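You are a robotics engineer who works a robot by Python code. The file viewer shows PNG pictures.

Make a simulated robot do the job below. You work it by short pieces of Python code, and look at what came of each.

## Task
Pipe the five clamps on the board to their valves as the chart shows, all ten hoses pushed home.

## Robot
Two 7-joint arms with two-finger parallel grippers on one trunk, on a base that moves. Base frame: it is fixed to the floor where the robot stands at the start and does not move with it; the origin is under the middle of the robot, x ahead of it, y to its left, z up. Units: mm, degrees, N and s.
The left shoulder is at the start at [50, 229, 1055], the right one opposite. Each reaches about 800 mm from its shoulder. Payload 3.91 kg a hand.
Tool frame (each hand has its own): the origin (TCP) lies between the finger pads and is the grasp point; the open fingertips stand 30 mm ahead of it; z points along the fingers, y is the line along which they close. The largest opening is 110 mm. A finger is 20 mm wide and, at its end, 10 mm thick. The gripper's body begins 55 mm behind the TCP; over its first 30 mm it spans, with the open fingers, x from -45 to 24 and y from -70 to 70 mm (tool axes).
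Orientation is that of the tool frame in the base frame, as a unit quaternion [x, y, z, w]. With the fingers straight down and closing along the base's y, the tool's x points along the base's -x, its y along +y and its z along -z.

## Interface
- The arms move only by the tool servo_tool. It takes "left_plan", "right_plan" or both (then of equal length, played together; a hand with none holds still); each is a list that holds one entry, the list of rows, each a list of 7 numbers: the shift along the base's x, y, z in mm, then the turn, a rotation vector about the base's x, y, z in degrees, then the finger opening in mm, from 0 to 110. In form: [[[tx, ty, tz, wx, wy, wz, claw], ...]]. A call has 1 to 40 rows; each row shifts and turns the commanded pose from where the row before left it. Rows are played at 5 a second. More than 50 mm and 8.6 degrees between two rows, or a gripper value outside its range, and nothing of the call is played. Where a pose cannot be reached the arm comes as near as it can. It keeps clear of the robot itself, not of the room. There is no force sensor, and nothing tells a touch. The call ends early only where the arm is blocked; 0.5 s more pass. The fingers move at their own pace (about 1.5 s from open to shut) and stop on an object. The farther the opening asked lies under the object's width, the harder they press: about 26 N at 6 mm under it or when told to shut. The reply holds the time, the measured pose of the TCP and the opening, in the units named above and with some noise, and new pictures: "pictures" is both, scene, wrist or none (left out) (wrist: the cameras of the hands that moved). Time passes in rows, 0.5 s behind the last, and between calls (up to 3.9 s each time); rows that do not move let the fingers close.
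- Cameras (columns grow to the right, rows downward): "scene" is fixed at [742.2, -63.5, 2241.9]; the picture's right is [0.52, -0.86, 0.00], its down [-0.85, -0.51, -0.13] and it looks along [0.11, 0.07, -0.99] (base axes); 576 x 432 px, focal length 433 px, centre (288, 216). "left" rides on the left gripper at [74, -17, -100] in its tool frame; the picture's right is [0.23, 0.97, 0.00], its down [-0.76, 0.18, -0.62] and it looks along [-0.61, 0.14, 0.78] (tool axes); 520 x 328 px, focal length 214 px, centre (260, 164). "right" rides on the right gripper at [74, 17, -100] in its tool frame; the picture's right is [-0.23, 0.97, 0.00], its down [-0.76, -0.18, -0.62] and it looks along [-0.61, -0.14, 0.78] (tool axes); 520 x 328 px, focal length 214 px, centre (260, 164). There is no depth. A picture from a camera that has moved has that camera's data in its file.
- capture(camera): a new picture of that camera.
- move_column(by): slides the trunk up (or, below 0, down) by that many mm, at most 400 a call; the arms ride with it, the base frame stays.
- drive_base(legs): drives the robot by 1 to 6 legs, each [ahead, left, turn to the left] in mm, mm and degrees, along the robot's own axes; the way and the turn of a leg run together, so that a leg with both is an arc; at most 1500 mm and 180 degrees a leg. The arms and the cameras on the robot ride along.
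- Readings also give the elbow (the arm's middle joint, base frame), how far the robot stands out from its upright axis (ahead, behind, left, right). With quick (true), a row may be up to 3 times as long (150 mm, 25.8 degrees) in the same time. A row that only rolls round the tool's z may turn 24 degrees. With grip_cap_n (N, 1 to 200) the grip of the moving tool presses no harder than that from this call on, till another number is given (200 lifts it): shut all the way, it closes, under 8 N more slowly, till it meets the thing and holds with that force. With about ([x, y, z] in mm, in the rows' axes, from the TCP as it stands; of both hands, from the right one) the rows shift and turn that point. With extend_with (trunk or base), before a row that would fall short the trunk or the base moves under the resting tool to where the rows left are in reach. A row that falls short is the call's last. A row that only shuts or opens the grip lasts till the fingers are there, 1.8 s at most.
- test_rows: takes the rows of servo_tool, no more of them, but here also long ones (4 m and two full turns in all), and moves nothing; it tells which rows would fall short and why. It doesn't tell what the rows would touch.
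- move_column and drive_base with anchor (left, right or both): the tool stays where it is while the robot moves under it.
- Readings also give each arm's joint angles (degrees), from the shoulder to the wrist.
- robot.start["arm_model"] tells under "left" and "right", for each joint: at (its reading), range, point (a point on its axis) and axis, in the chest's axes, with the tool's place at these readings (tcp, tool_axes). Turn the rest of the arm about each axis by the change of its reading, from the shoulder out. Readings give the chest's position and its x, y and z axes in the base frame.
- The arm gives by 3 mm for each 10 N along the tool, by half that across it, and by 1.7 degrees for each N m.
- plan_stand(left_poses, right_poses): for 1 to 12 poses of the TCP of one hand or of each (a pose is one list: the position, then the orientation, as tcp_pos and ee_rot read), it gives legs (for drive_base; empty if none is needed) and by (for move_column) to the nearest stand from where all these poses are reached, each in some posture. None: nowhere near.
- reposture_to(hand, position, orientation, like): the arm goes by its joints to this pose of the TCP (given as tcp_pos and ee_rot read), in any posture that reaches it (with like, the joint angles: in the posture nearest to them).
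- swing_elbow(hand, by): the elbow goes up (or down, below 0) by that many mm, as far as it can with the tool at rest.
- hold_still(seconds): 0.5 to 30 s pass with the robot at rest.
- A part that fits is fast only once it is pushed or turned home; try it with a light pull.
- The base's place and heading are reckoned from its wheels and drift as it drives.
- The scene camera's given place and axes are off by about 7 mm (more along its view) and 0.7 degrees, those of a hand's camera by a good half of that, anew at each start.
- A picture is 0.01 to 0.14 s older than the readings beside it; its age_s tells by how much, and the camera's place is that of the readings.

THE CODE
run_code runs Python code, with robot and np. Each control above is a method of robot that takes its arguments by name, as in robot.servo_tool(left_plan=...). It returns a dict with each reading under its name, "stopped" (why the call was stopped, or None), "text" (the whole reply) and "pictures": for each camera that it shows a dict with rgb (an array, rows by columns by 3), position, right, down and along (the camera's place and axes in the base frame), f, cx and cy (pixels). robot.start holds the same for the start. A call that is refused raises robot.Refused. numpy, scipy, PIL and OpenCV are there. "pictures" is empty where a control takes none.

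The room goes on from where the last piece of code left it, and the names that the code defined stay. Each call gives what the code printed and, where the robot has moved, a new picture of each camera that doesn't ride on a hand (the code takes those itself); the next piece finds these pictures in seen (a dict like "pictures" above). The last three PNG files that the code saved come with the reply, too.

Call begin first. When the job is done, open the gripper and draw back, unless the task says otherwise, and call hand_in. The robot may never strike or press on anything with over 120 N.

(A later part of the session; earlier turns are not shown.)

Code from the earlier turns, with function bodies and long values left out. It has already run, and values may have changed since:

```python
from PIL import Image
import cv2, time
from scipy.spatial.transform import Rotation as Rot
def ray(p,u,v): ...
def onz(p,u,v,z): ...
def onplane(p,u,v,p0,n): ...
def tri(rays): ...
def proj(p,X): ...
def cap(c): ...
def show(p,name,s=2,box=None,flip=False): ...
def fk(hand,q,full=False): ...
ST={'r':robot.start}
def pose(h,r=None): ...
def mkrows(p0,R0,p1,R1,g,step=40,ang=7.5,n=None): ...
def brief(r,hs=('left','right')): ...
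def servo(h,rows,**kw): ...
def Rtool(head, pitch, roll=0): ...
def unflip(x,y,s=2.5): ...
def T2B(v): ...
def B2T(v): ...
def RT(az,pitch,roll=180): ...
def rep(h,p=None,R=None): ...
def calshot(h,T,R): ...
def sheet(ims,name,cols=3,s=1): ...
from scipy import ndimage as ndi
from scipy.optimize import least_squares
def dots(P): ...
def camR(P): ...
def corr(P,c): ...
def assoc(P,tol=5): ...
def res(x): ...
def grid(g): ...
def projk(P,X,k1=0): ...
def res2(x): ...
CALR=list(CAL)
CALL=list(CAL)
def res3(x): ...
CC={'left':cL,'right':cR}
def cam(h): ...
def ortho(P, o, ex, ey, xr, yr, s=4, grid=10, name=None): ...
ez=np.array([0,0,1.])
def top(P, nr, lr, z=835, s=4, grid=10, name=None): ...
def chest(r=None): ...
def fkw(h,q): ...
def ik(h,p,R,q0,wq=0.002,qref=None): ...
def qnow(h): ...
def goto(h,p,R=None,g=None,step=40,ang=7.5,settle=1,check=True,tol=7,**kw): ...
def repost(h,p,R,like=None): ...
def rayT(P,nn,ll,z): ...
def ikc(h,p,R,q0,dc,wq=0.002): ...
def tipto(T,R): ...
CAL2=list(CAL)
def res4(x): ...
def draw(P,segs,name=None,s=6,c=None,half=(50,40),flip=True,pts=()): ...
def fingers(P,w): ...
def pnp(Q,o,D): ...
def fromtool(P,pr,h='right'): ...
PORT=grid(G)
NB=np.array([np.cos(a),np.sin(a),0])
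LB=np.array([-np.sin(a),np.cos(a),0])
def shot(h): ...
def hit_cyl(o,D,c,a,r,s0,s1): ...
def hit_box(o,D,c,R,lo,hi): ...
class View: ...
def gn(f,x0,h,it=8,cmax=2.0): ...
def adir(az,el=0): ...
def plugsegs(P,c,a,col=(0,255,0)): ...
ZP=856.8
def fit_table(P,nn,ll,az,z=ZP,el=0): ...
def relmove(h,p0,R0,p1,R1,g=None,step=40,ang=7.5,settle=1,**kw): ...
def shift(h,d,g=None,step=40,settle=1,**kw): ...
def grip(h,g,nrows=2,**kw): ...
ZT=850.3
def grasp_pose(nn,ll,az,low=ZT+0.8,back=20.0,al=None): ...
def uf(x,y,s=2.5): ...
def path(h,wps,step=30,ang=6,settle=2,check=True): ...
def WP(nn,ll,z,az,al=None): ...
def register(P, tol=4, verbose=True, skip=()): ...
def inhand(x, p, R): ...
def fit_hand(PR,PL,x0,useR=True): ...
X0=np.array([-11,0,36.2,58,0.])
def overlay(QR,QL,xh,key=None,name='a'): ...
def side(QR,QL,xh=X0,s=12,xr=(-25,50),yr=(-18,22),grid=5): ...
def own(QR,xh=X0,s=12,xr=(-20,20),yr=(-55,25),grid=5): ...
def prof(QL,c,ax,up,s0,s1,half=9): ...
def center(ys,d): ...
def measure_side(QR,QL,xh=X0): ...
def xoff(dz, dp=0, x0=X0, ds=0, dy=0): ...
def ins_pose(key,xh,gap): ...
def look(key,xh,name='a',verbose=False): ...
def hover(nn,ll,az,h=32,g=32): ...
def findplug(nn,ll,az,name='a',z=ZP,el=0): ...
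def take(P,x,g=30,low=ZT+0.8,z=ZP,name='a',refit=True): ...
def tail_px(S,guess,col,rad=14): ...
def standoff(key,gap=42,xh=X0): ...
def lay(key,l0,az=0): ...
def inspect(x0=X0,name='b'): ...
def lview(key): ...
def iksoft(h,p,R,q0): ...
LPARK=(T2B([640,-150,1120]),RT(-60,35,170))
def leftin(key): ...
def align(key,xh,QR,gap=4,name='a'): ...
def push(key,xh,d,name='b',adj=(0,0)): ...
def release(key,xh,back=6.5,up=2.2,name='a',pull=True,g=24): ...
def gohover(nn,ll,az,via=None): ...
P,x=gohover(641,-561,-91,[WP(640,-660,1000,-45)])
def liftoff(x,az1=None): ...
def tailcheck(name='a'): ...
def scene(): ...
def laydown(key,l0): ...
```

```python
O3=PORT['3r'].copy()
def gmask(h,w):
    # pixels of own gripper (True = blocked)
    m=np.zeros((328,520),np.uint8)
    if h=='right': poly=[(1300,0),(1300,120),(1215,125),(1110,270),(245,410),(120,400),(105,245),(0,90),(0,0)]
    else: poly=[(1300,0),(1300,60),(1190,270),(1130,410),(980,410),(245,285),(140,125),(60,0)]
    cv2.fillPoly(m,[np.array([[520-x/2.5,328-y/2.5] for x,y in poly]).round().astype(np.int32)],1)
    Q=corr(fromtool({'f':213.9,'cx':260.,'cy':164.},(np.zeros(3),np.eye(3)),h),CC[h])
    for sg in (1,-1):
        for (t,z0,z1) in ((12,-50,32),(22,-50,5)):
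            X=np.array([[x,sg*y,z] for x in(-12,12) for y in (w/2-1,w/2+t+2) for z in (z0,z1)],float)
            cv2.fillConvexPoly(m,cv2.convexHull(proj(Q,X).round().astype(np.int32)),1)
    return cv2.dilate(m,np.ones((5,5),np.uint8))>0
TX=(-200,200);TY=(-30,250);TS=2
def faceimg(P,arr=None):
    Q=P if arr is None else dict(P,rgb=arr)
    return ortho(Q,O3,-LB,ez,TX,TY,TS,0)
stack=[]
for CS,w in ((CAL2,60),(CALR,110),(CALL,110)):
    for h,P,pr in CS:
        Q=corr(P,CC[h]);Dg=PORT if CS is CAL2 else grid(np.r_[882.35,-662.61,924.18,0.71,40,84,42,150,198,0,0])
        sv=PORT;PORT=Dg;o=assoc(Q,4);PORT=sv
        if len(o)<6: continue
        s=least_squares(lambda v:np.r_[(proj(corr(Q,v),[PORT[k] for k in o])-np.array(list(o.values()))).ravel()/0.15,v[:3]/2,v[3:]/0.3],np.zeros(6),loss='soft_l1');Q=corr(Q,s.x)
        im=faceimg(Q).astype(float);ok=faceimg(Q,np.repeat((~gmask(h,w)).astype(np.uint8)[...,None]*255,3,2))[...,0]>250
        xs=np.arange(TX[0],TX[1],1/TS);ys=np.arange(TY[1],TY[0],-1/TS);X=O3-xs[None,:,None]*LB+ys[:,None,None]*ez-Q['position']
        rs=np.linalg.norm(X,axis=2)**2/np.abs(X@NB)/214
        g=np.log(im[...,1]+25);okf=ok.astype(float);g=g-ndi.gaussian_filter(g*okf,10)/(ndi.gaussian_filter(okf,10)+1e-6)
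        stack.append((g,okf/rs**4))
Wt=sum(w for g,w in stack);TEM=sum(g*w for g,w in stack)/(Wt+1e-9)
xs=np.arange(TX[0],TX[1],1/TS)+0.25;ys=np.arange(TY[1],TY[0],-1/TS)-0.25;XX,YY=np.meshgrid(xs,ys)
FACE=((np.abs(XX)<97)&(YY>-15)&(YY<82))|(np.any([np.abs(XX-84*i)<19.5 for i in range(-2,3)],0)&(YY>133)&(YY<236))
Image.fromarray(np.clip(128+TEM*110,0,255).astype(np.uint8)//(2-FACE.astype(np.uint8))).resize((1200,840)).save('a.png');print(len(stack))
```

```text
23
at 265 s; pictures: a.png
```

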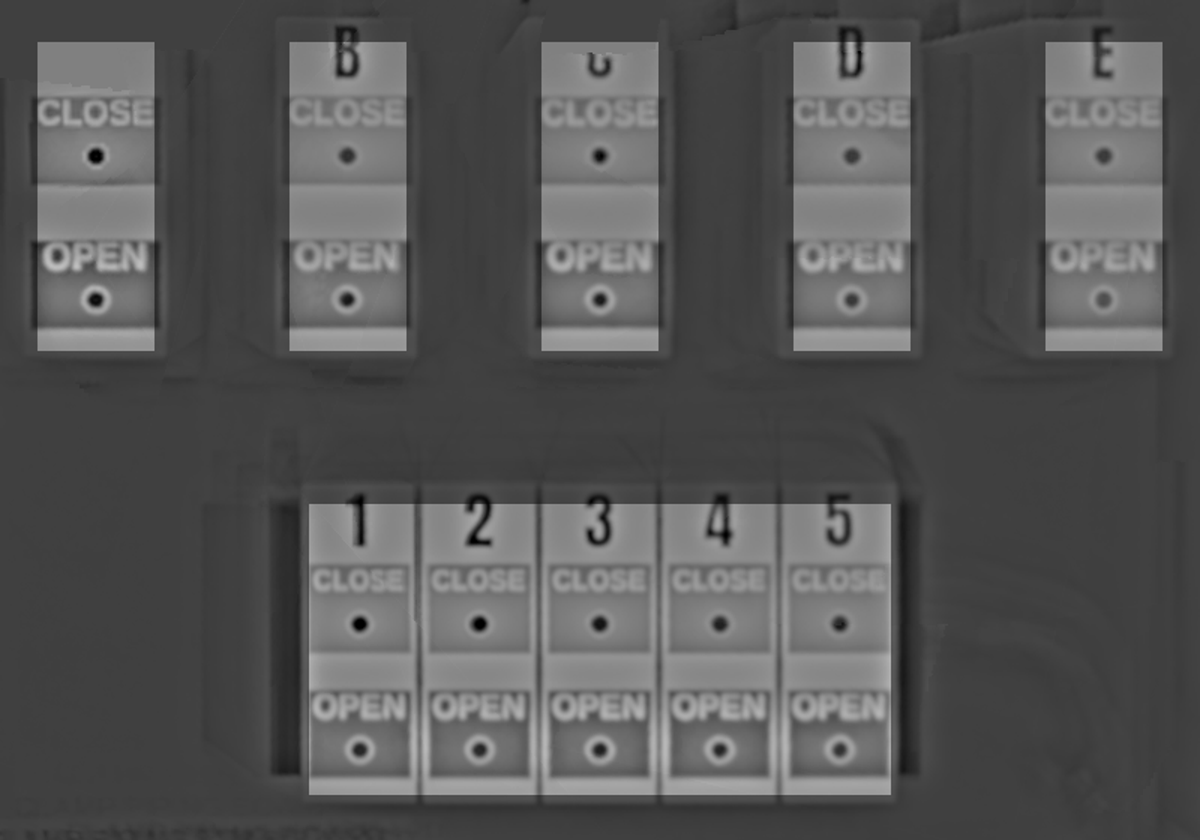

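```python
register_holes=register
PATCH=[]
for i in range(-2,3):
    for x0,rows,hw in ((40*i,(0,42),10),(84*i,(150,198),12)):
        for y in rows:
            for dx in (-hw,hw): PATCH+=[(x0+dx,y+14,10,8),(x0+dx*1.25,y-7,7,7)]
            PATCH.append((x0,y,8,8))
    PATCH.append((40*i,76,9,11))
TEMB=ndi.gaussian_filter(TEM,0.8).astype(np.float32)
def register(P,tol=4,verbose=True,skip=()):
    h='right' if np.linalg.norm(P['tp']-pose('right')[0])<np.linalg.norm(P['tp']-pose('left')[0]) else 'left'
    def ap(v):
        R=Rot.from_rotvec(np.radians(v[3:])).as_matrix();Q=dict(P);c=P['tp']
        Q['position']=c+R@(P['position']-c)+v[:3];Q['tp']=c+v[:3];Q['tR']=R@P['tR']
        for k in ('right','down','along'): Q[k]=R@P[k]
        return Q
    v=np.zeros(6);mk=np.repeat((~gmask(h,P['w'])).astype(np.uint8)[...,None]*255,3,2)
    for it,sr in enumerate((9,4)):
        Q=ap(v);g=np.log(faceimg(Q)[...,1].astype(np.float32)+25);ok=faceimg(Q,mk)[...,0]>250;X=[];U=[]
        for x,y,hx,hy in PATCH:
            c0=int(round((x-hx-TX[0])*TS));c1=c0+2*hx*TS;r0=int(round((TY[1]-y-hy)*TS));r1=r0+2*hy*TS
            if c0-sr<0 or c1+sr>g.shape[1] or r1+sr>g.shape[0] or not ok[r0-2:r1+2,c0-2:c1+2].all(): continue
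            M=cv2.matchTemplate(g[r0-sr:r1+sr,c0-sr:c1+sr],TEMB[r0:r1,c0:c1],cv2.TM_CCOEFF_NORMED);j,i=np.unravel_index(M.argmax(),M.shape)
            if M[j,i]<0.82 or j in(0,2*sr) or i in(0,2*sr): continue
            dx=i-sr+0.5*(M[j,i-1]-M[j,i+1])/(M[j,i-1]-2*M[j,i]+M[j,i+1]);dy=j-sr+0.5*(M[j-1,i]-M[j+1,i])/(M[j-1,i]-2*M[j,i]+M[j+1,i])
            X.append(O3-x*LB+y*ez);U.append(proj(Q,O3-(x+dx/TS)*LB+(y-dy/TS)*ez))
        if len(X)<2: print('few patches',h);return Q
        X=np.array(X);U=np.array(U)
        s=least_squares(lambda v:np.r_[(proj(ap(v),X)-U).ravel()/0.25,v[:3]/0.8,v[3:]/0.13],v,loss='soft_l1');v=s.x
    if verbose: print('reg',h,len(X),B2T(v[:3]),B2T(v[3:]),'med px',round(float(np.median(np.abs(s.fun[:-6]))*0.25),2))
    return ap(v)
PL=shot('left');PR=shot('right')
register_holes(PL);register(PL);register_holes(PR);QR=register(PR)
xh=xoff(-1.7,ds=0.7)
QR,d=align('4r',xh,QR)
```

```text
reg ['1r', '1b', '2r', '2b', '4r'] [ 1.54  0.23 -0.45] [0.12 0.02 0.08] rms px 0.16
reg left 9 [ 1.48  0.26 -0.49] [0.03 0.03 0.05] med px 0.12
reg ['1r', '2r'] [ 0.17  0.18 -0.5 ] [-0.04  0.01 -0.01] rms px 0.1
reg right 9 [ 0.45  0.54 -0.77] [-0.05  0.02 -0.03] med px 0.08
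4r tip rel port: depth -4.3 left 0.9 up 0.5 axis yaw -0.0 pitch 0.2
4r tip rel port: depth -4.2 left -0.9 up 0.4 axis yaw -0.0 pitch 0.2
at 267 s; pictures: scene, a.png
```

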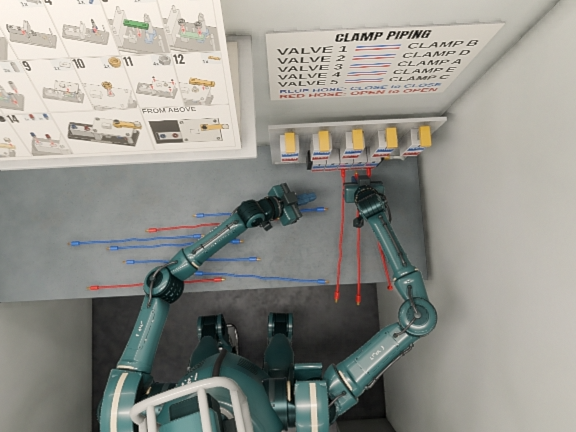

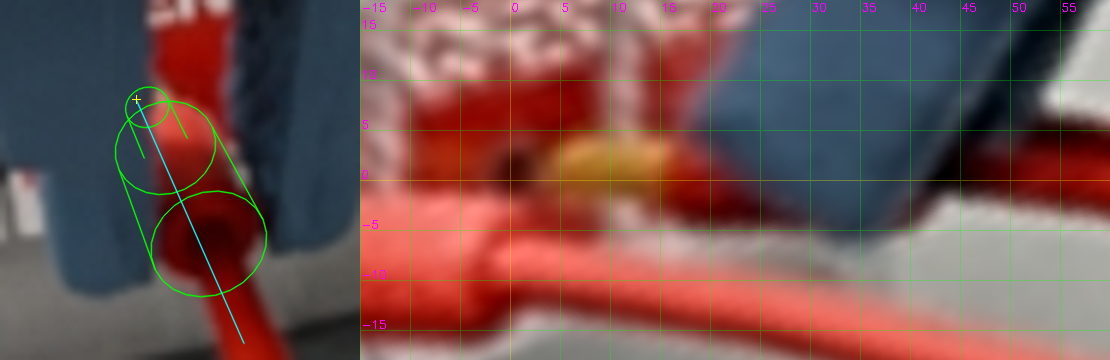

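```python
d2=d.copy();d2-=LB*(d@LB)*0.45
d=push('4r',xh,d2)
if d is not False and d@NB>11.3:
    release('4r',xh,back=5.5,up=2.0)
```

```text
4r tip rel port: depth 3.4 left -0.0 up -0.2 axis yaw 0.2 pitch -0.1
4r tip rel port: depth 13.4 left 0.2 up -2.6 axis yaw 0.2 pitch -0.9
4r tip rel port: depth 13.6 left 0.2 up -1.4 axis yaw 0.3 pitch -0.2
4r tip rel port: depth 13.3 left 0.1 up -0.7 axis yaw 0.2 pitch 0.2
at 275 s; pictures: scene, b.png, a.png
```

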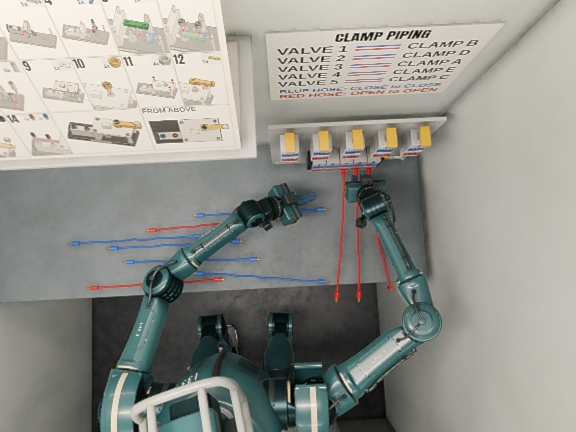

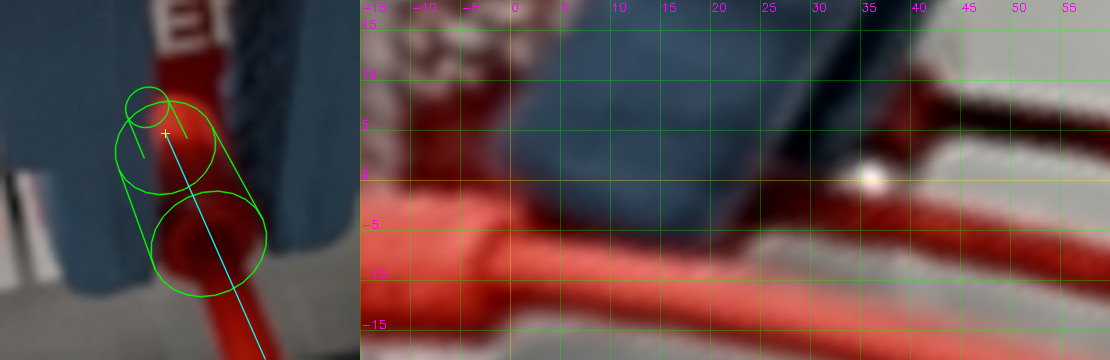

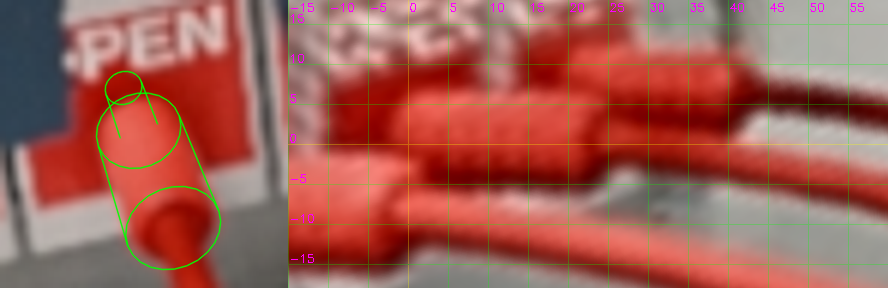

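```python
def push(key,xh,d,name='b',adj=(0,0),gain=0.6):
    dep=d@NB
    shift('right',(-LB*(d@LB)-ez*d[2])*gain+LB*adj[0]+ez*adj[1]+NB*(-1.5-dep),step=3,settle=1)
    shift('right',NB*6,step=2)
    QR,QL,d=look(key,xh,name)
    if d@NB<2.2:
        shift('right',-NB*9,step=3);print('NOT ENTERED, backed off');return False
    rows=[[*(NB*2-ez*0.15),0,0,0,0]]*6+[[*(NB*1.25-ez*0.1),0,0,0,0]]*2+[[0,0,0,0,0,0,0]]*2
    r=servo('right',[[float(a) for a in w] for w in rows])
    if r['stopped']: print('STOPPED',r['stopped'])
    QR,QL,d=look(key,xh,name)
    return d
def retreat(key):
    T=B2T(PORT[key]);p,R=lview(key);Tl=B2T(p)
    path('left',[(T2B([720,Tl[1]+110,Tl[2]+40]),R),LPARK],step=45)
    path('right',[WP(780,T[1],max(T[2]+90,1040),0)],step=30,settle=0)
retreat('4r')
for az in (-100,-90):
    p,R=grasp_pose(536,-590,az);q,e=iksoft('right',p,R,np.array([95,30,-114,104,80,-98,160.]));print(az,q.round(0),e)
p,R=hover(536,-590,-92)
path('right',[WP(620,-660,1000,-45),(p+[0,0,90],R),(p,R)],step=40,ang=8)
P,x=findplug(536,-590,-100)
```

```text
left T[ 640.3 -149.1 1119.6] w 0.1 q [67.4, 71.0, -52.5, 128.5, 98.1, -52.2, 5.4] elT [ 385.  211. 1140.] err [ 0.3  0.9 -0.4] rot [0.2 0.  0. ]
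right T[ 763.2 -703.2 1064.2] w 24.4 q [119.3, 68.3, -117.6, 97.1, 84.8, -60.6, 29.9] elT [ 384. -815. 1232.] err [-0.9 -1.5 -1.2] rot [-0.4  0.3 -0.1]
-100 [  64.   49.  -88.  123.   63. -115.  172.] 8.58312039132378
-90 [  74.   48. -101.  127.   63. -110.  172.] 0.002118126248527661
Traceback (most recent call last):
  File "code66", line 22, in <module>
    path('right',[WP(620,-660,1000,-45),(p+[0,0,90],R),(p,R)],step=40,ang=8)
    ~~~~^^^^^^^^^^^^^^^^^^^^^^^^^^^^^^^^^^^^^^^^^^^^^^^^^^^^^^^^^^^^^^^^^^^^
  File "code36", line 10, in path
    if 'every row is in reach' not in t: raise RuntimeError(t)
                                         ^^^^^^^^^^^^^^^^^^^^^
RuntimeError: right hand would fall short: row 13, 14, 15 (row 13: joint 3, 7 at its end (1 is at the shoulder); short by 11.0 mm and 0.0 degrees; another posture of the arm reaches the last pose; with extend_with the robot looks for a place from which the rows are in reach)
at 279 s; pictures: scene
```

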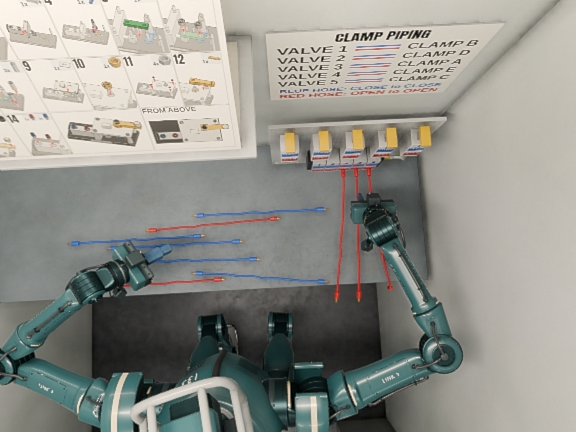

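```python
path('right',[WP(640,-600,1130,-30)])
q=qnow('right');q2=q.copy();q2[4]-=180;q2[5]*=-1;q2[6]-=180;print(q2)
print([B2T(fkw('right',q*(1-t)+q2*t)[0]).round(0) for t in np.linspace(0,1,6)])
repost('right',*WP(640,-600,1130,-30),q2)
for T in [(536,-590,-100),(770,-605,-90),(746,-450,-87),(619,-380,-91),(677,-330,-90),(560,-268,-89),(701,-205,-89)]:
    p,R=grasp_pose(*T);q,e=iksoft('right',p,R,np.array([95,30,-114,104,-100,98,-20.]));print(T,q.round(0),round(e,1))
for k in ['5b','4b','1r']:
    q,e=iksoft('right',*ins_pose(k,X0,-13),np.array([95,50,-104,80,-100,50,-150.]));print(k,q.round(0),round(e,1))
```

```text
right T[ 627.2 -593.4 1154.7] w 32.0 q [135.8, 61.9, -111.2, 127.5, 85.9, -94.0, 89.8] elT [ 383. -798. 1287.] err [ 0.9 -1.3 -0.7] rot [-0.1 -0.3  0. ]
[ 135.8   61.9 -111.2  127.5  -94.1   94.   -90.2]
[array([ 628., -593., 1155.]), array([ 720., -516., 1264.]), array([ 676., -413., 1342.]), array([ 591., -363., 1280.]), array([ 585., -437., 1165.]), array([ 628., -593., 1155.])]
right T[ 625.6 -592.5 1154.5] w 32.0 q [133.7, 62.3, -108.4, 127.4, -94.0, 95.3, -90.4] elT [ 384. -796. 1282.] err [-0.6 -0.4 -0.9] rot [0.  0.1 0.1]
(536, -590, -100) [  94.   41. -122.  123. -103.   96.    3.] 0.0
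(770, -605, -90) [  88.   25. -113.   70. -106.   90.  -42.] 0.0
(746, -450, -87) [  89.    5. -115.   66.  -98.   94.  -31.] 0.0
(619, -380, -91) [  93.   -0. -118.   87.  -87.   94.   -4.] 0.0
(677, -330, -90) [  87.  -11. -113.   62.  -92.   99.  -17.] 0.0
(560, -268, -89) [  86.  -18. -111.   76.  -87.  102.    3.] 0.0
(701, -205, -89) [  74.  -23.  -90.   44. -119.  102.  -26.] 42.2
5b [  90.   56.  -94.   67.  -95.   54. -167.] 0.0
4b [  91.   54.  -96.   72.  -99.   55. -159.] 0.0
1r [  89.   44. -100.   80. -111.   54. -136.] 0.0
at 286 s; pictures: scene
```

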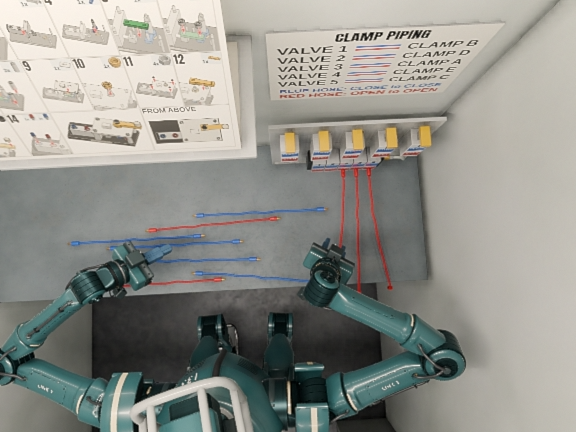

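```python
P,x=gohover(536,-590,-100)
```

```text
right T[ 545.6 -548.   914.8] w 32.0 q [103.8, 36.9, -126.1, 124.1, -93.9, 93.2, 4.4] elT [ 520. -707. 1223.] err [2.3 0.2 1. ] rot [-0.3  0.   0. ]
plug [ 539.02 -591.87  -95.08] cost 0.26
at 289 s; pictures: scene, a.png
```

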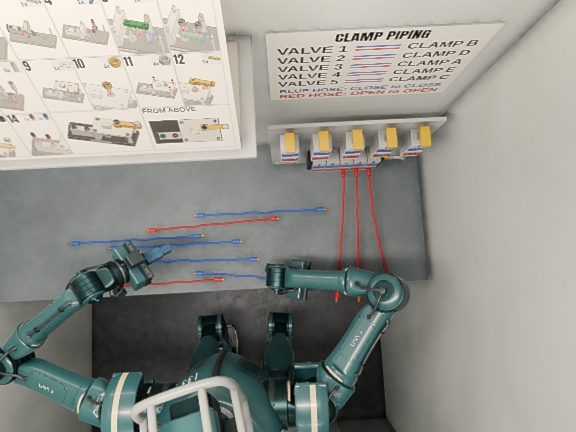

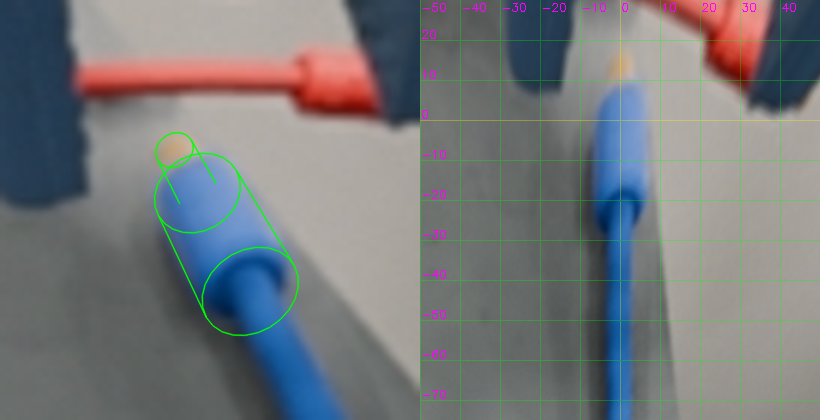

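```python
take(P,x,name='b')
def liftoff(x,ne=None):
    nn,ll,az=x;ne=nn+10 if ne is None else ne
    path('right',[WP(nn*0.6+ne*0.4,ll,1000,az*0.92,54),WP(nn*0.3+ne*0.7,min(ll,-500),1130,az*0.8,45),WP(ne,min(ll,-560),1275,az*0.65,40)],step=22)
def tailcheck(name='a'):
    path('right',[WP(650,-760,1280,-3)],step=22,ang=6,settle=8)
    S=scene();top(S,(470,700),(-880,-600),925,2.5,20,name)
liftoff(x,620);tailcheck()
```

```text
refit [ 538.43 -591.73  -94.84] 0.36
at grasp err [-0.56  2.31  0.77]
width 11.4
right T[ 540.7 -562.4  922.7] w 11.3 q [103.6, 41.1, -125.7, 127.8, -98.5, 94.6, 0.1] elT [ 507. -724. 1225.]
right T[ 610.2 -571.8 1295.5] w 11.3 q [156.4, 35.2, -119.9, 111.8, -82.3, 112.4, -66.8] elT [ 381. -698. 1412.] err [ 1.  -0.2  1.2] rot [-0.1  0.3  0.1]
right T[ 633.5 -758.6 1304.4] w 11.3 q [152.4, 73.6, -108.4, 92.4, -82.6, 100.6, -159.6] elT [ 323. -822. 1264.] err [-0.6  0.6 -1. ] rot [ 0.1 -0.3 -0.2]
at 301 s; pictures: scene, b.png, a.png
```

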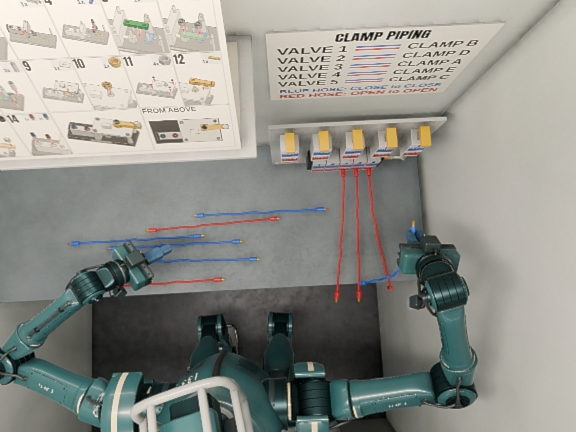

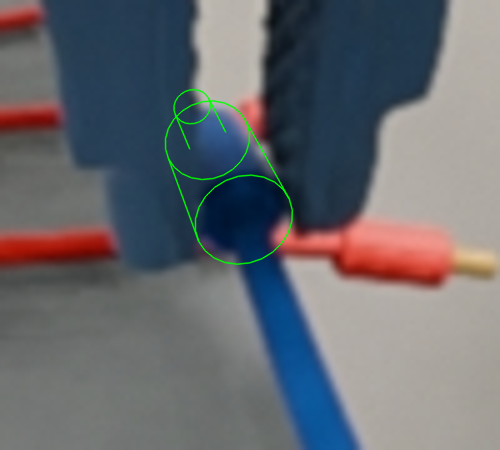

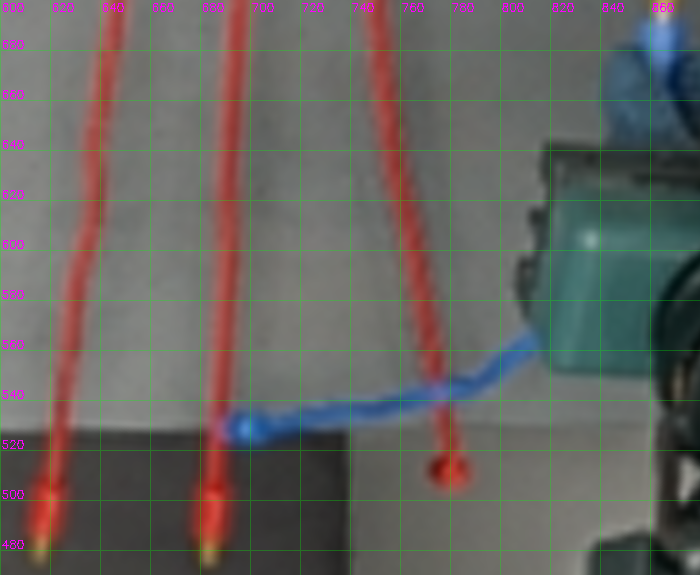

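```python
def lay(key,l0,az=0):
    T=B2T(PORT[key])
    path('right',[WP(600,l0,1150,az),WP(720,l0+(T[1]-l0)*0.5,1090,az-2),WP(790,l0+(T[1]-l0)*0.85,T[2]+50,az*0.5-1),standoff(key)],step=25)
QR,QL=laydown('5b',-797)
```

```text
right T[ 588.3 -796.6 1294.6] w 11.3 q [155.4, 81.9, -105.4, 93.8, -83.9, 107.4, -168.2] elT [ 296. -838. 1231.] err [-0.8  0.4 -0.8] rot [-0.1  0.1  0.1]
right T[ 800.2 -741.1  992.6] w 11.3 q [109.7, 63.9, -121.9, 83.6, -90.6, 46.4, -159.7] elT [ 413. -803. 1217.] err [0.2 1.4 1.8] rot [ 0.1 -0.3  0.1]
left T[ 782.4 -561.1 1027.3] w 0.1 q [72.7, -12.6, -68.2, 50.0, 79.9, -40.1, -12.3] elT [ 559. -160. 1091.] err [-2.6 -1.1 -0.6] rot [ 0.1  0.1 -0.1]
reg left 24 [ 1.25 -0.19  0.22] [0.06 0.11 0.02] med px 0.12
reg right 25 [ 0.08  0.12 -0.76] [-0.16  0.07 -0.09] med px 0.12
side (stem, hose): ((-2.1999999999999607, 4.4), (-3.7999999999999545, 4.800000000000001))
at 315 s; pictures: scene, b.png
```

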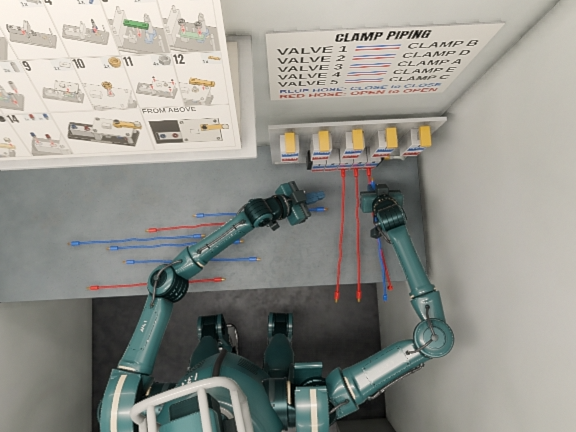

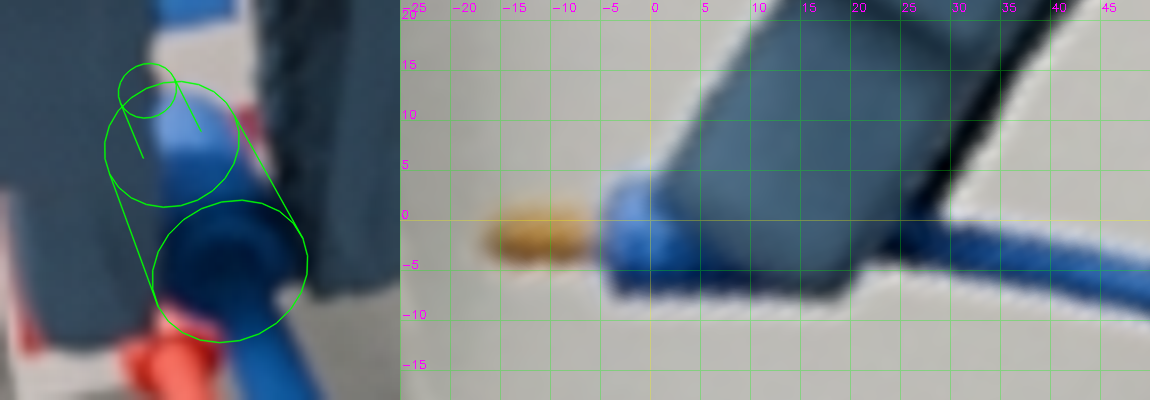

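```python
def insert(key,xh,QR,auto=True,adj=(0,0)):
    p,R=ins_pose(key,xh,4)
    relmove('right',QR['tp'],QR['tR'],p,R,step=12,settle=2)
    QR,QL,d=look(key,xh,'c')
    for i in range(2):
        if np.hypot(d@LB,d[2])>1.0:
            shift('right',(-LB*(d@LB)-ez*d[2])*0.65,settle=2);QR,QL,d=look(key,xh,'c')
    d=push(key,xh,d,'b',adj)
    if d is False: return False
    if d@NB>11.5 and auto:
        release(key,xh,back=float(np.clip(18.5-d@NB,4.5,6.5)),up=0.9)
        a=np.array(Image.open('c.png'));b=np.array(Image.open('a.png'));b=np.pad(b,((0,0),(0,a.shape[1]-b.shape[1]),(0,0)))
        Image.fromarray(np.vstack([a,b])).resize((888,518)).save('a.png')
        import os;os.remove('b.png');os.remove('c.png')
        return True
    return False
ok=insert('5b',xoff(-1.7,ds=2.7),QR);print(ok)
```

```text
5b tip rel port: depth -3.1 left -0.6 up -1.6 axis yaw 0.1 pitch 0.2
5b tip rel port: depth -3.0 left -0.6 up -0.9 axis yaw 0.1 pitch -0.3
5b tip rel port: depth -3.2 left 0.4 up 0.2 axis yaw 0.1 pitch -0.3
5b tip rel port: depth 3.1 left 0.1 up -0.7 axis yaw 0.1 pitch -0.5
5b tip rel port: depth 13.4 left -0.2 up -1.6 axis yaw 0.2 pitch -1.3
5b tip rel port: depth 13.3 left -0.2 up -1.3 axis yaw 0.0 pitch -0.8
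5b tip rel port: depth 13.4 left -0.1 up -0.9 axis yaw 0.1 pitch -0.2
True
at 325 s; pictures: scene, a.png
```

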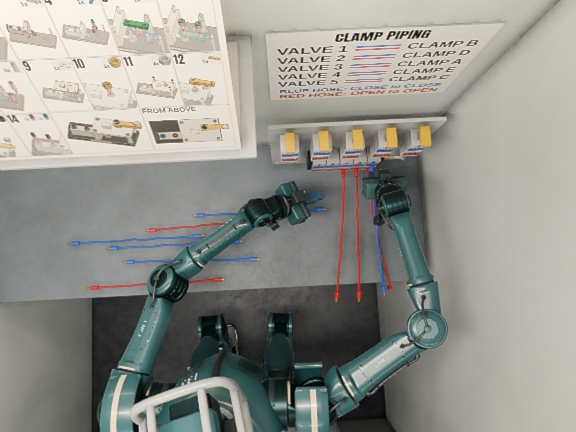

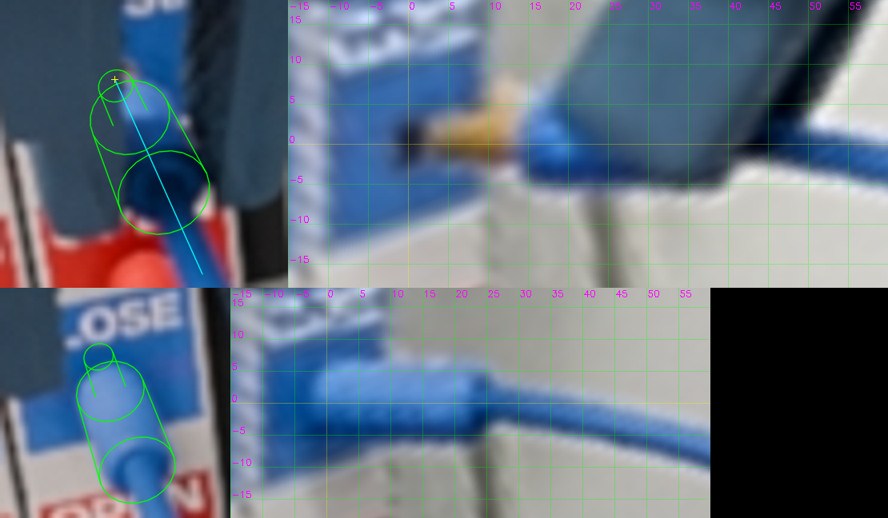

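```python
retreat('5b')
P,x=gohover(770,-603,-90,[WP(740,-640,1040,-45)])
```

```text
left T[ 640.1 -146.7 1122.2] w 0.1 q [67.8, 71.3, -53.2, 128.2, 98.6, -51.6, 4.9] elT [ 383.  216. 1142.] err [0.1 3.3 2.2] rot [-0.  -0.1  0.1]
right T[ 760.9 -741.1 1081.1] w 23.4 q [123.0, 70.5, -119.9, 92.6, -91.1, 61.4, -158.2] elT [ 372. -818. 1231.] err [-3.2  0.6 -0.2] rot [-0.3  0.2 -0.1]
right T[ 772.7 -558.6  914.5] w 31.9 q [96.6, 21.2, -122.3, 70.7, -95.8, 88.0, -41.2] elT [ 560. -630. 1199.] err [2.7 2.  0.7] rot [-0.3  0.1  0.3]
plug [ 770.39 -598.73  -89.51] cost 0.2
at 333 s; pictures: scene, a.png
```

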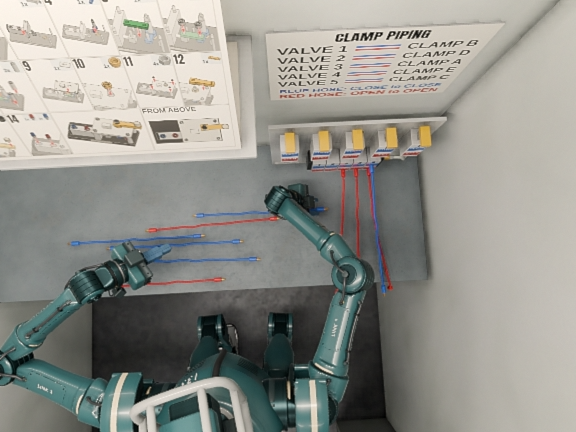

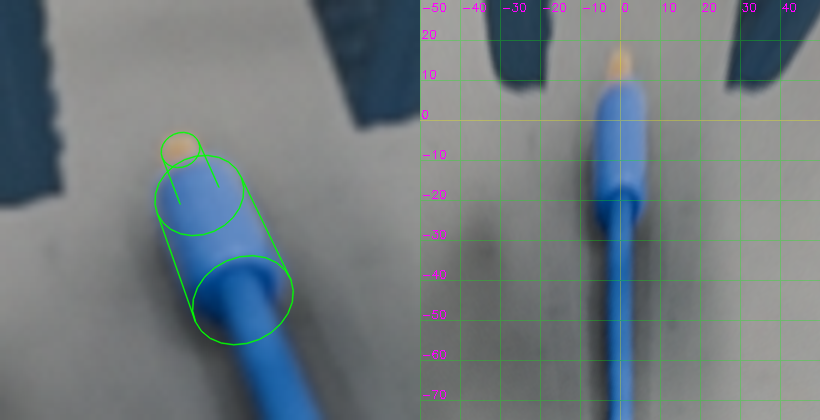

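```python
def take(P,x,g=30,low=ZT+0.4,z=ZP,name='a',back=19.0,el=0):
    p,R=grasp_pose(*x,low=low,back=back)
    relmove('right',P['tp'],P['tR'],p+[0,0,14],R,g=g,step=20)
    P=shot('right')
    x2,c,v=fit_table(P,*x,z,el);print('refit',x2,round(c,2))
    if np.abs(x2-x).max()<4: x=(x+x2)/2
    p,R=grasp_pose(*x,low=low,back=back)
    relmove('right',P['tp'],P['tR'],p,R,step=7)
    P=shot('right');e=P['tp']-p;print('at grasp err',B2T(e))
    if np.linalg.norm(e)>1.5: shift('right',-e*0.7)
    grip('right',0,2);print('width',ST['r']['right_width'])
    shift('right',[0,0,40],step=15)
    P=shot('right');c,a=inhand(X0,P['tp'],P['tR'])
    if name: draw(P,plugsegs(P,c,a),name,4,c=proj(P,c-a*18),half=(40,35))
    if not 10<ST['r']['right_width']<13: raise RuntimeError('grip width')
def tailcheck(name='a'):
    path('right',[WP(650,-760,1280,-3)],step=18,ang=5,settle=10)
    ims=[]
    for i in range(3):
        ims.append(top(scene(),(480,600),(-860,-660),925,2,20));robot.hold_still(seconds=0.7)
    Image.fromarray(np.hstack(ims)).save(name+'.png')
take(P,x,name='b');liftoff(x,765);tailcheck()
```

```text
refit [ 770.24 -600.    -89.13] 0.24
at grasp err [ 0.23 -1.45  0.14]
width 11.4
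right T[ 752.5 -579.4 1294.8] w 11.4 q [137.1, 28.6, -115.1, 84.3, -100.4, 105.6, -83.7] elT [ 465. -667. 1375.] err [-0.4 -0.2  0.5] rot [-0.2 -0.3 -0.1]
right T[ 633.5 -758.2 1304.9] w 11.4 q [150.3, 73.5, -105.7, 91.8, -82.7, 101.7, -160.2] elT [ 324. -824. 1265.] err [-0.6  1.  -0.5] rot [0.1 0.2 0.3]
at 348 s; pictures: scene, b.png, a.png
```

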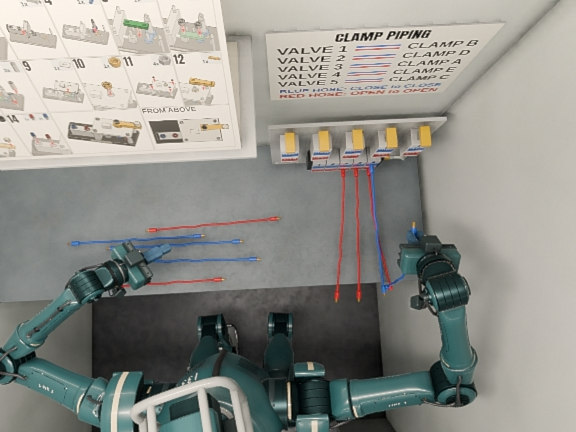

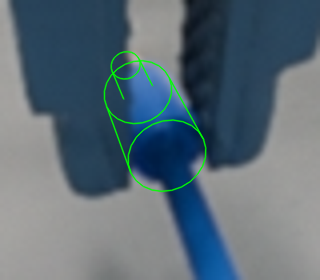

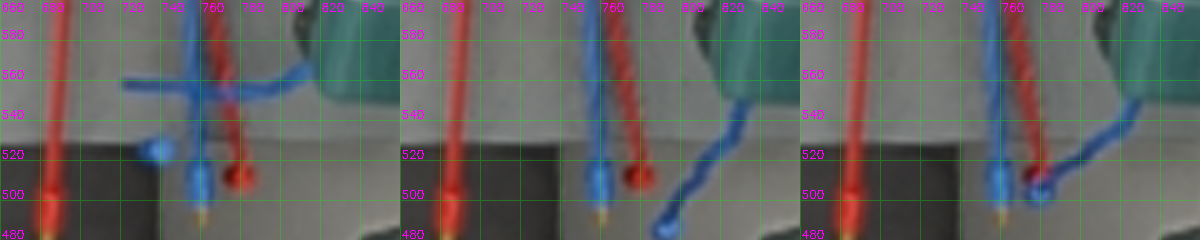

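```python
ims=[]
for i in range(8):
    r=robot.hold_still(seconds=1.3);ims.append(top(scene(),(470,600),(-860,-690),925,2,20))
sheet(ims,'a',4);print(r['time_s'])
```

```text
360.6
at 361 s; pictures: scene, a.png
```

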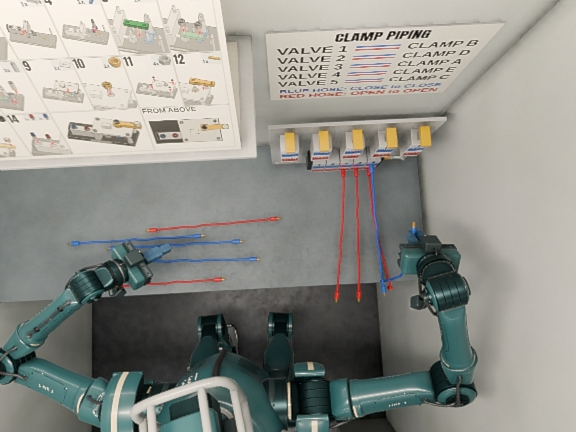

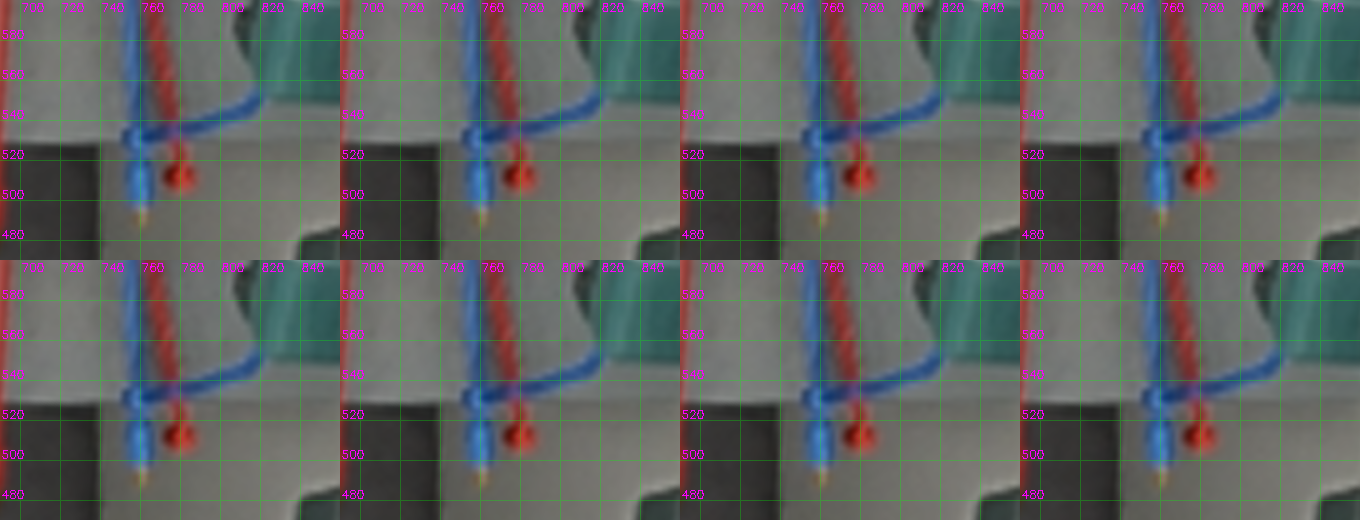

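```python
def laydown(key,l0,wait=6):
    path('right',[WP(605,l0,1270,0)],step=10,settle=1)
    ST['r']=robot.hold_still(seconds=wait)
    lay(key,l0)
    leftin(key)
    return inspect()
QR,QL=laydown('4b',-657)
```

```text
right T[ 587.3 -656.4 1296.4] w 11.4 q [153.3, 72.9, -103.2, 111.2, -75.5, 102.2, -141.6] elT [ 321. -823. 1272.] err [-1.8  0.6  1. ] rot [-0.2 -0.1 -0. ]
right T[ 801.3 -704.   992.9] w 11.4 q [111.3, 60.9, -123.7, 87.6, -94.0, 46.9, -151.3] elT [ 421. -796. 1222.] err [ 1.7 -1.5  2.1] rot [-0.   0.3 -0.1]
left T[ 783.6 -540.4 1026. ] w 0.1 q [71.1, -8.1, -67.4, 55.9, 78.5, -40.8, -11.2] elT [ 562. -136. 1082.] err [-1.4 -3.7 -1.9] rot [-0.3  0.  -0.3]
reg left 19 [2.09 0.85 0.24] [0.04 0.04 0.14] med px 0.11
reg right 19 [ 0.43 -0.26 -0.76] [-0.11  0.01 -0.1 ] med px 0.1
side (stem, hose): ((-0.8999999999999653, 4.2), (-4.0999999999999535, 7.4))
at 377 s; pictures: scene, b.png
```

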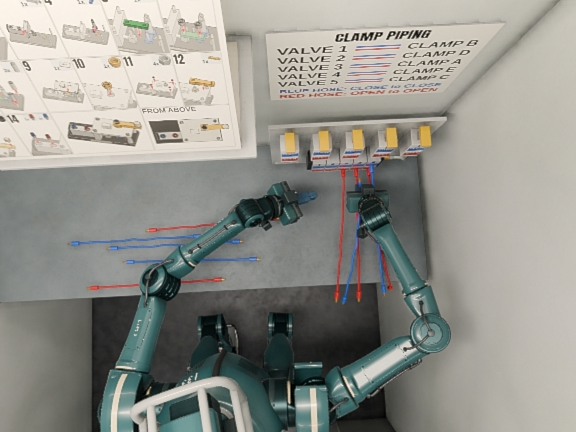

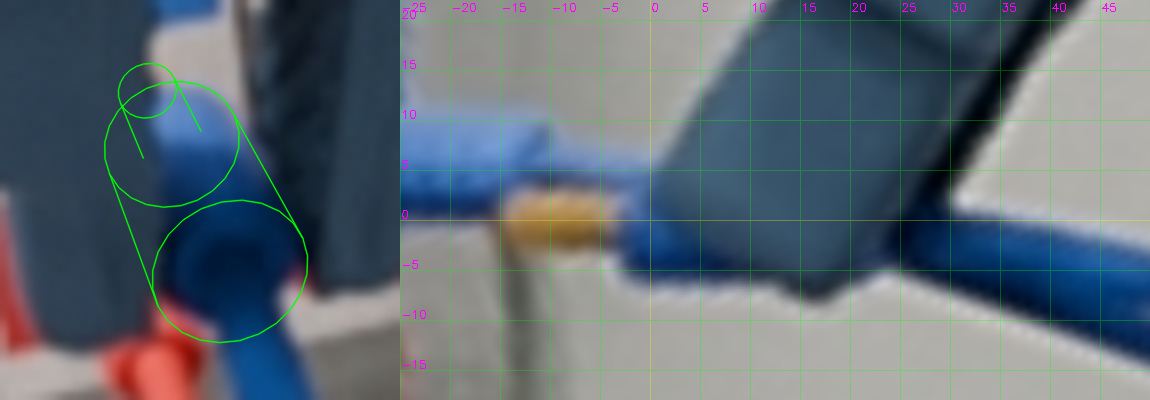

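```python
ok=insert('4b',xoff(-0.3,ds=0.7),QR);print(ok)
import os
if ok:
    os.rename('a.png','seat.png');Image.open('seat.png').save('seat.png')
    retreat('4b')
    path('left',[(T2B([640,0,1120]),RT(-50,40,170))])
    P,x=gohover(619,-378,-91,[WP(680,-560,1040,-50)])
```

```text
4b tip rel port: depth -4.3 left 2.7 up -1.3 axis yaw -0.1 pitch 0.2
4b tip rel port: depth -4.4 left 0.6 up -0.4 axis yaw -0.1 pitch 0.2
4b tip rel port: depth 3.6 left 0.2 up -0.6 axis yaw -0.0 pitch 0.1
4b tip rel port: depth 13.3 left 0.1 up -0.6 axis yaw 0.0 pitch -0.6
4b tip rel port: depth 13.4 left 0.1 up -0.6 axis yaw 0.0 pitch -0.3
4b tip rel port: depth 13.3 left 0.2 up -0.5 axis yaw 0.0 pitch 0.1
True
left T[ 640.7 -149.9 1121.3] w 0.1 q [64.7, 70.1, -49.9, 128.4, 97.0, -53.1, 5.5] elT [ 389.  212. 1139.] err [0.7 0.1 1.3] rot [ 0.2 -0.1 -0.3]
right T[ 765.3 -702.7 1083.7] w 23.2 q [120.9, 68.0, -117.5, 96.6, -94.0, 61.6, -150.5] elT [ 382. -814. 1240.] err [ 1.2 -1.   2.4] rot [ 0.  -0.1 -0.2]
left T[ 641.2    0.6 1119.1] w 0.1 q [58.1, 93.5, -46.0, 120.3, 118.2, -53.0, -16.5] elT [ 277.  237. 1189.] err [ 1.2  0.6 -0.9] rot [-0.3 -0.2  0.1]
right T[ 615.6 -335.5  912.3] w 31.5 q [98.9, -3.8, -119.4, 86.8, -80.2, 92.8, -3.7] elT [ 575. -493. 1215.] err [-4.2  0.1 -1.5] rot [ 0.1 -0.  -0.2]
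plug [ 618.02 -377.03  -90.84] cost 0.19
at 397 s; pictures: scene, seat.png, a.png
```

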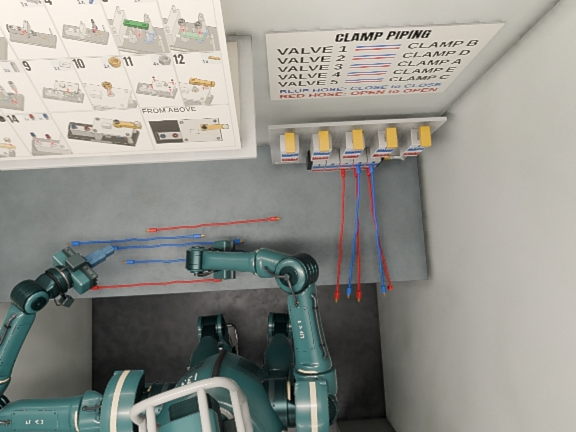

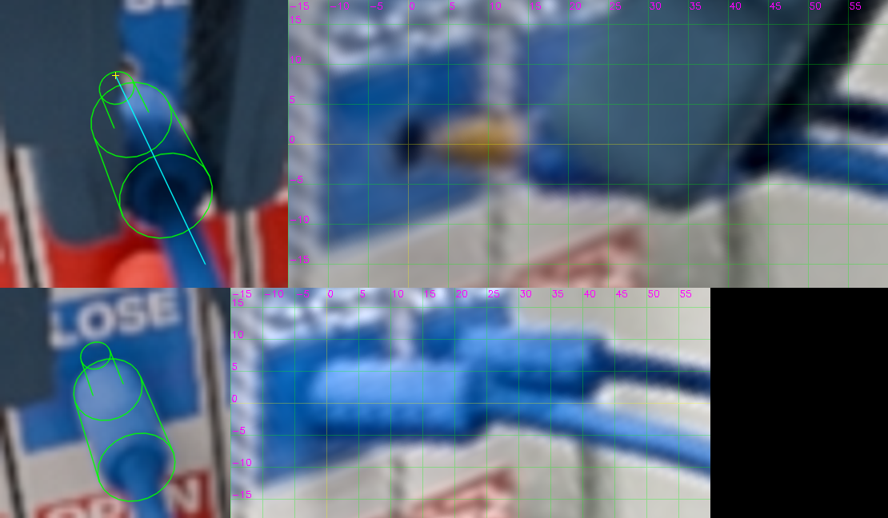

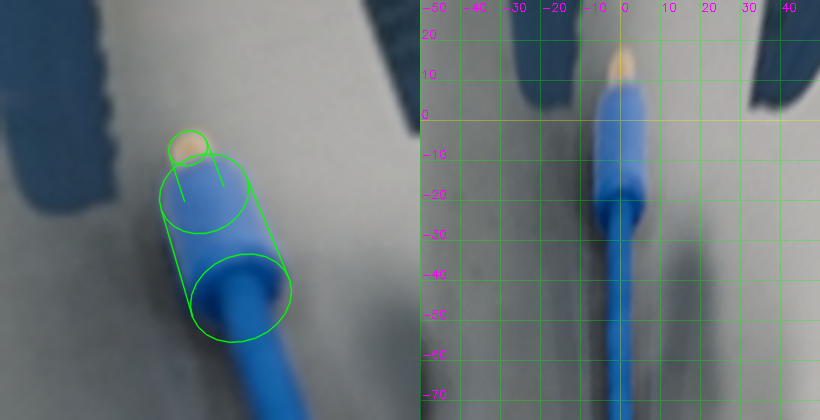

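```python
def laydown(key,l0,wait=6):
    path('right',[WP(625,min(l0,-560)-10,1275,-8,48)],step=18,ang=5,settle=0)
    path('right',[WP(595,l0,1268,0,50)],step=10,settle=1)
    ST['r']=robot.hold_still(seconds=wait)
    lay(key,l0)
    path('left',[LPARK],step=45,settle=0)
    leftin(key)
    return inspect()
take(P,x,name='a');liftoff(x,625)
QR,QL=laydown('3b',-583)
```

```text
refit [ 619.31 -376.9   -91.06] 0.3
at grasp err [-0.12 -0.47  0.53]
width 11.5
right T[ 612.7 -537.9 1293.4] w 11.5 q [154.4, 30.7, -116.8, 110.6, -80.4, 111.9, -64.6] elT [ 394. -675. 1420.] err [-0.4  2.4 -0.9] rot [-0.4  0.  -0. ]
right T[ 604.1 -591.9 1297.9] w 11.5 q [153.4, 64.5, -104.0, 119.6, -81.8, 94.6, -120.8] elT [ 338. -803. 1309.] err [-1.  -1.7  0.6] rot [-0.   0.4  0.2]
right T[ 576.1 -581.  1291.3] w 11.5 q [152.4, 68.4, -98.8, 123.2, -76.5, 95.3, -125.0] elT [ 328. -813. 1290.] err [0.4 2.  0.3] rot [ 0.3 -0.2 -0.4]
right T[ 799.  -662.6  989.2] w 11.5 q [109.0, 58.8, -120.3, 92.6, -100.7, 49.2, -141.6] elT [ 435. -791. 1223.] err [-0.1 -0.  -1.6] rot [-0.4  0.  -0. ]
left T[ 637.1 -150.8 1121.9] w 0.1 q [68.7, 70.6, -52.7, 128.8, 98.1, -52.9, 6.9] elT [ 389.  211. 1138.] err [-2.9 -0.8  1.9] rot [ 0.1  0.1 -0. ]
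left T[ 785.6 -497.  1028.3] w 0.1 q [71.7, -0.1, -68.7, 64.4, 80.2, -42.3, -8.7] elT [ 567.  -93. 1083.] err [ 0.6 -0.4  0.4] rot [0.4 0.2 0.1]
reg left 14 [ 1.1  -0.04 -0.37] [ 0.09 -0.01  0.07] med px 0.17
reg right 7 [-0.45  0.49 -0.72] [0.   0.04 0.02] med px 0.08
side (stem, hose): ((-0.7999999999999656, 6.0), (0.9000000000000283, 1.8))
at 424 s; pictures: scene, a.png, b.png
```

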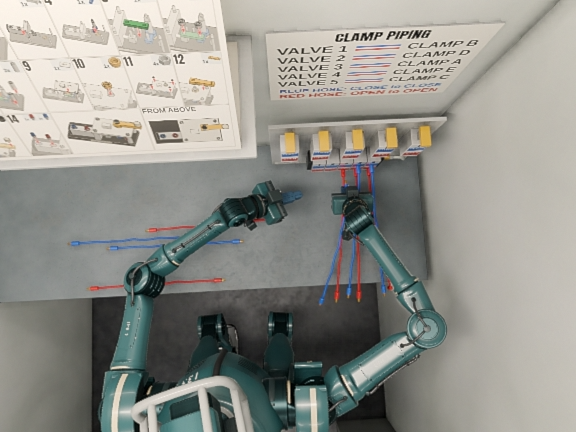

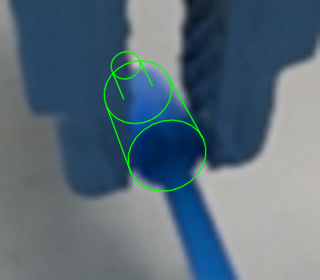

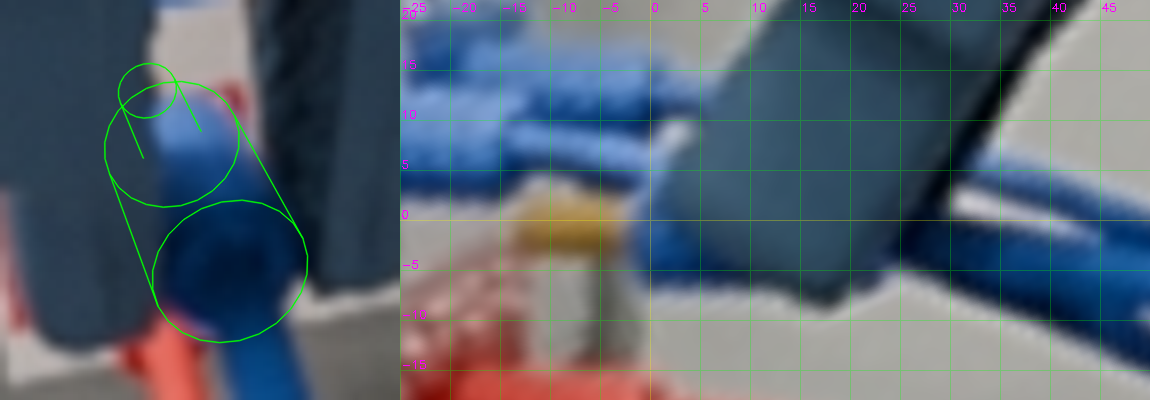

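```python
LFAR=(T2B([640,0,1120]),RT(-50,40,170))
def finish(key,xh,QR):
    ok=insert(key,xh,QR);print(ok)
    if not ok: raise RuntimeError('not seated')
    os.rename('a.png','seat.png');Image.open('seat.png').save('seat.png')
    retreat(key)
finish('3b',xoff(-0.7,ds=-0.5),QR)
path('left',[LFAR])
P,x=gohover(746,-452,-87,[WP(720,-560,1040,-50)])
```

```text
3b tip rel port: depth -3.6 left 0.5 up -0.2 axis yaw -0.0 pitch 0.3
3b tip rel port: depth 3.5 left 0.1 up -0.2 axis yaw 0.1 pitch 0.1
3b tip rel port: depth 13.0 left 0.2 up -0.4 axis yaw 0.2 pitch -0.4
3b tip rel port: depth 13.0 left 0.2 up -0.3 axis yaw 0.1 pitch 0.0
3b tip rel port: depth 12.8 left 0.2 up -0.2 axis yaw 0.2 pitch 0.5
True
left T[ 640.3 -151.3 1117.2] w 0.1 q [66.8, 70.2, -51.5, 128.1, 98.0, -52.7, 5.6] elT [ 387.  214. 1136.] err [ 0.3 -1.3 -2.8] rot [-0.1  0.  -0.1]
right T[ 765.4 -663.6 1083.8] w 23.8 q [120.5, 64.5, -115.4, 99.4, -95.1, 63.7, -143.9] elT [ 403. -807. 1239.] err [ 1.3 -1.9  2.5] rot [ 0.2  0.1 -0.2]
left T[ 642.3   -0.1 1122.6] w 0.1 q [61.2, 92.3, -47.2, 119.7, 117.5, -54.9, -15.2] elT [ 282.  237. 1181.] err [ 2.3 -0.1  2.6] rot [-0.1 -0.3  0.2]
right T[ 740.4 -408.3  913.9] w 31.9 q [95.2, 3.7, -117.7, 68.4, -91.1, 94.5, -30.8] elT [ 577. -537. 1189.] err [-3.4  1.3  0.1] rot [-0.3  0.2  0.2]
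plug [ 746.39 -448.88  -85.98] cost 0.19
at 442 s; pictures: scene, seat.png, a.png
```

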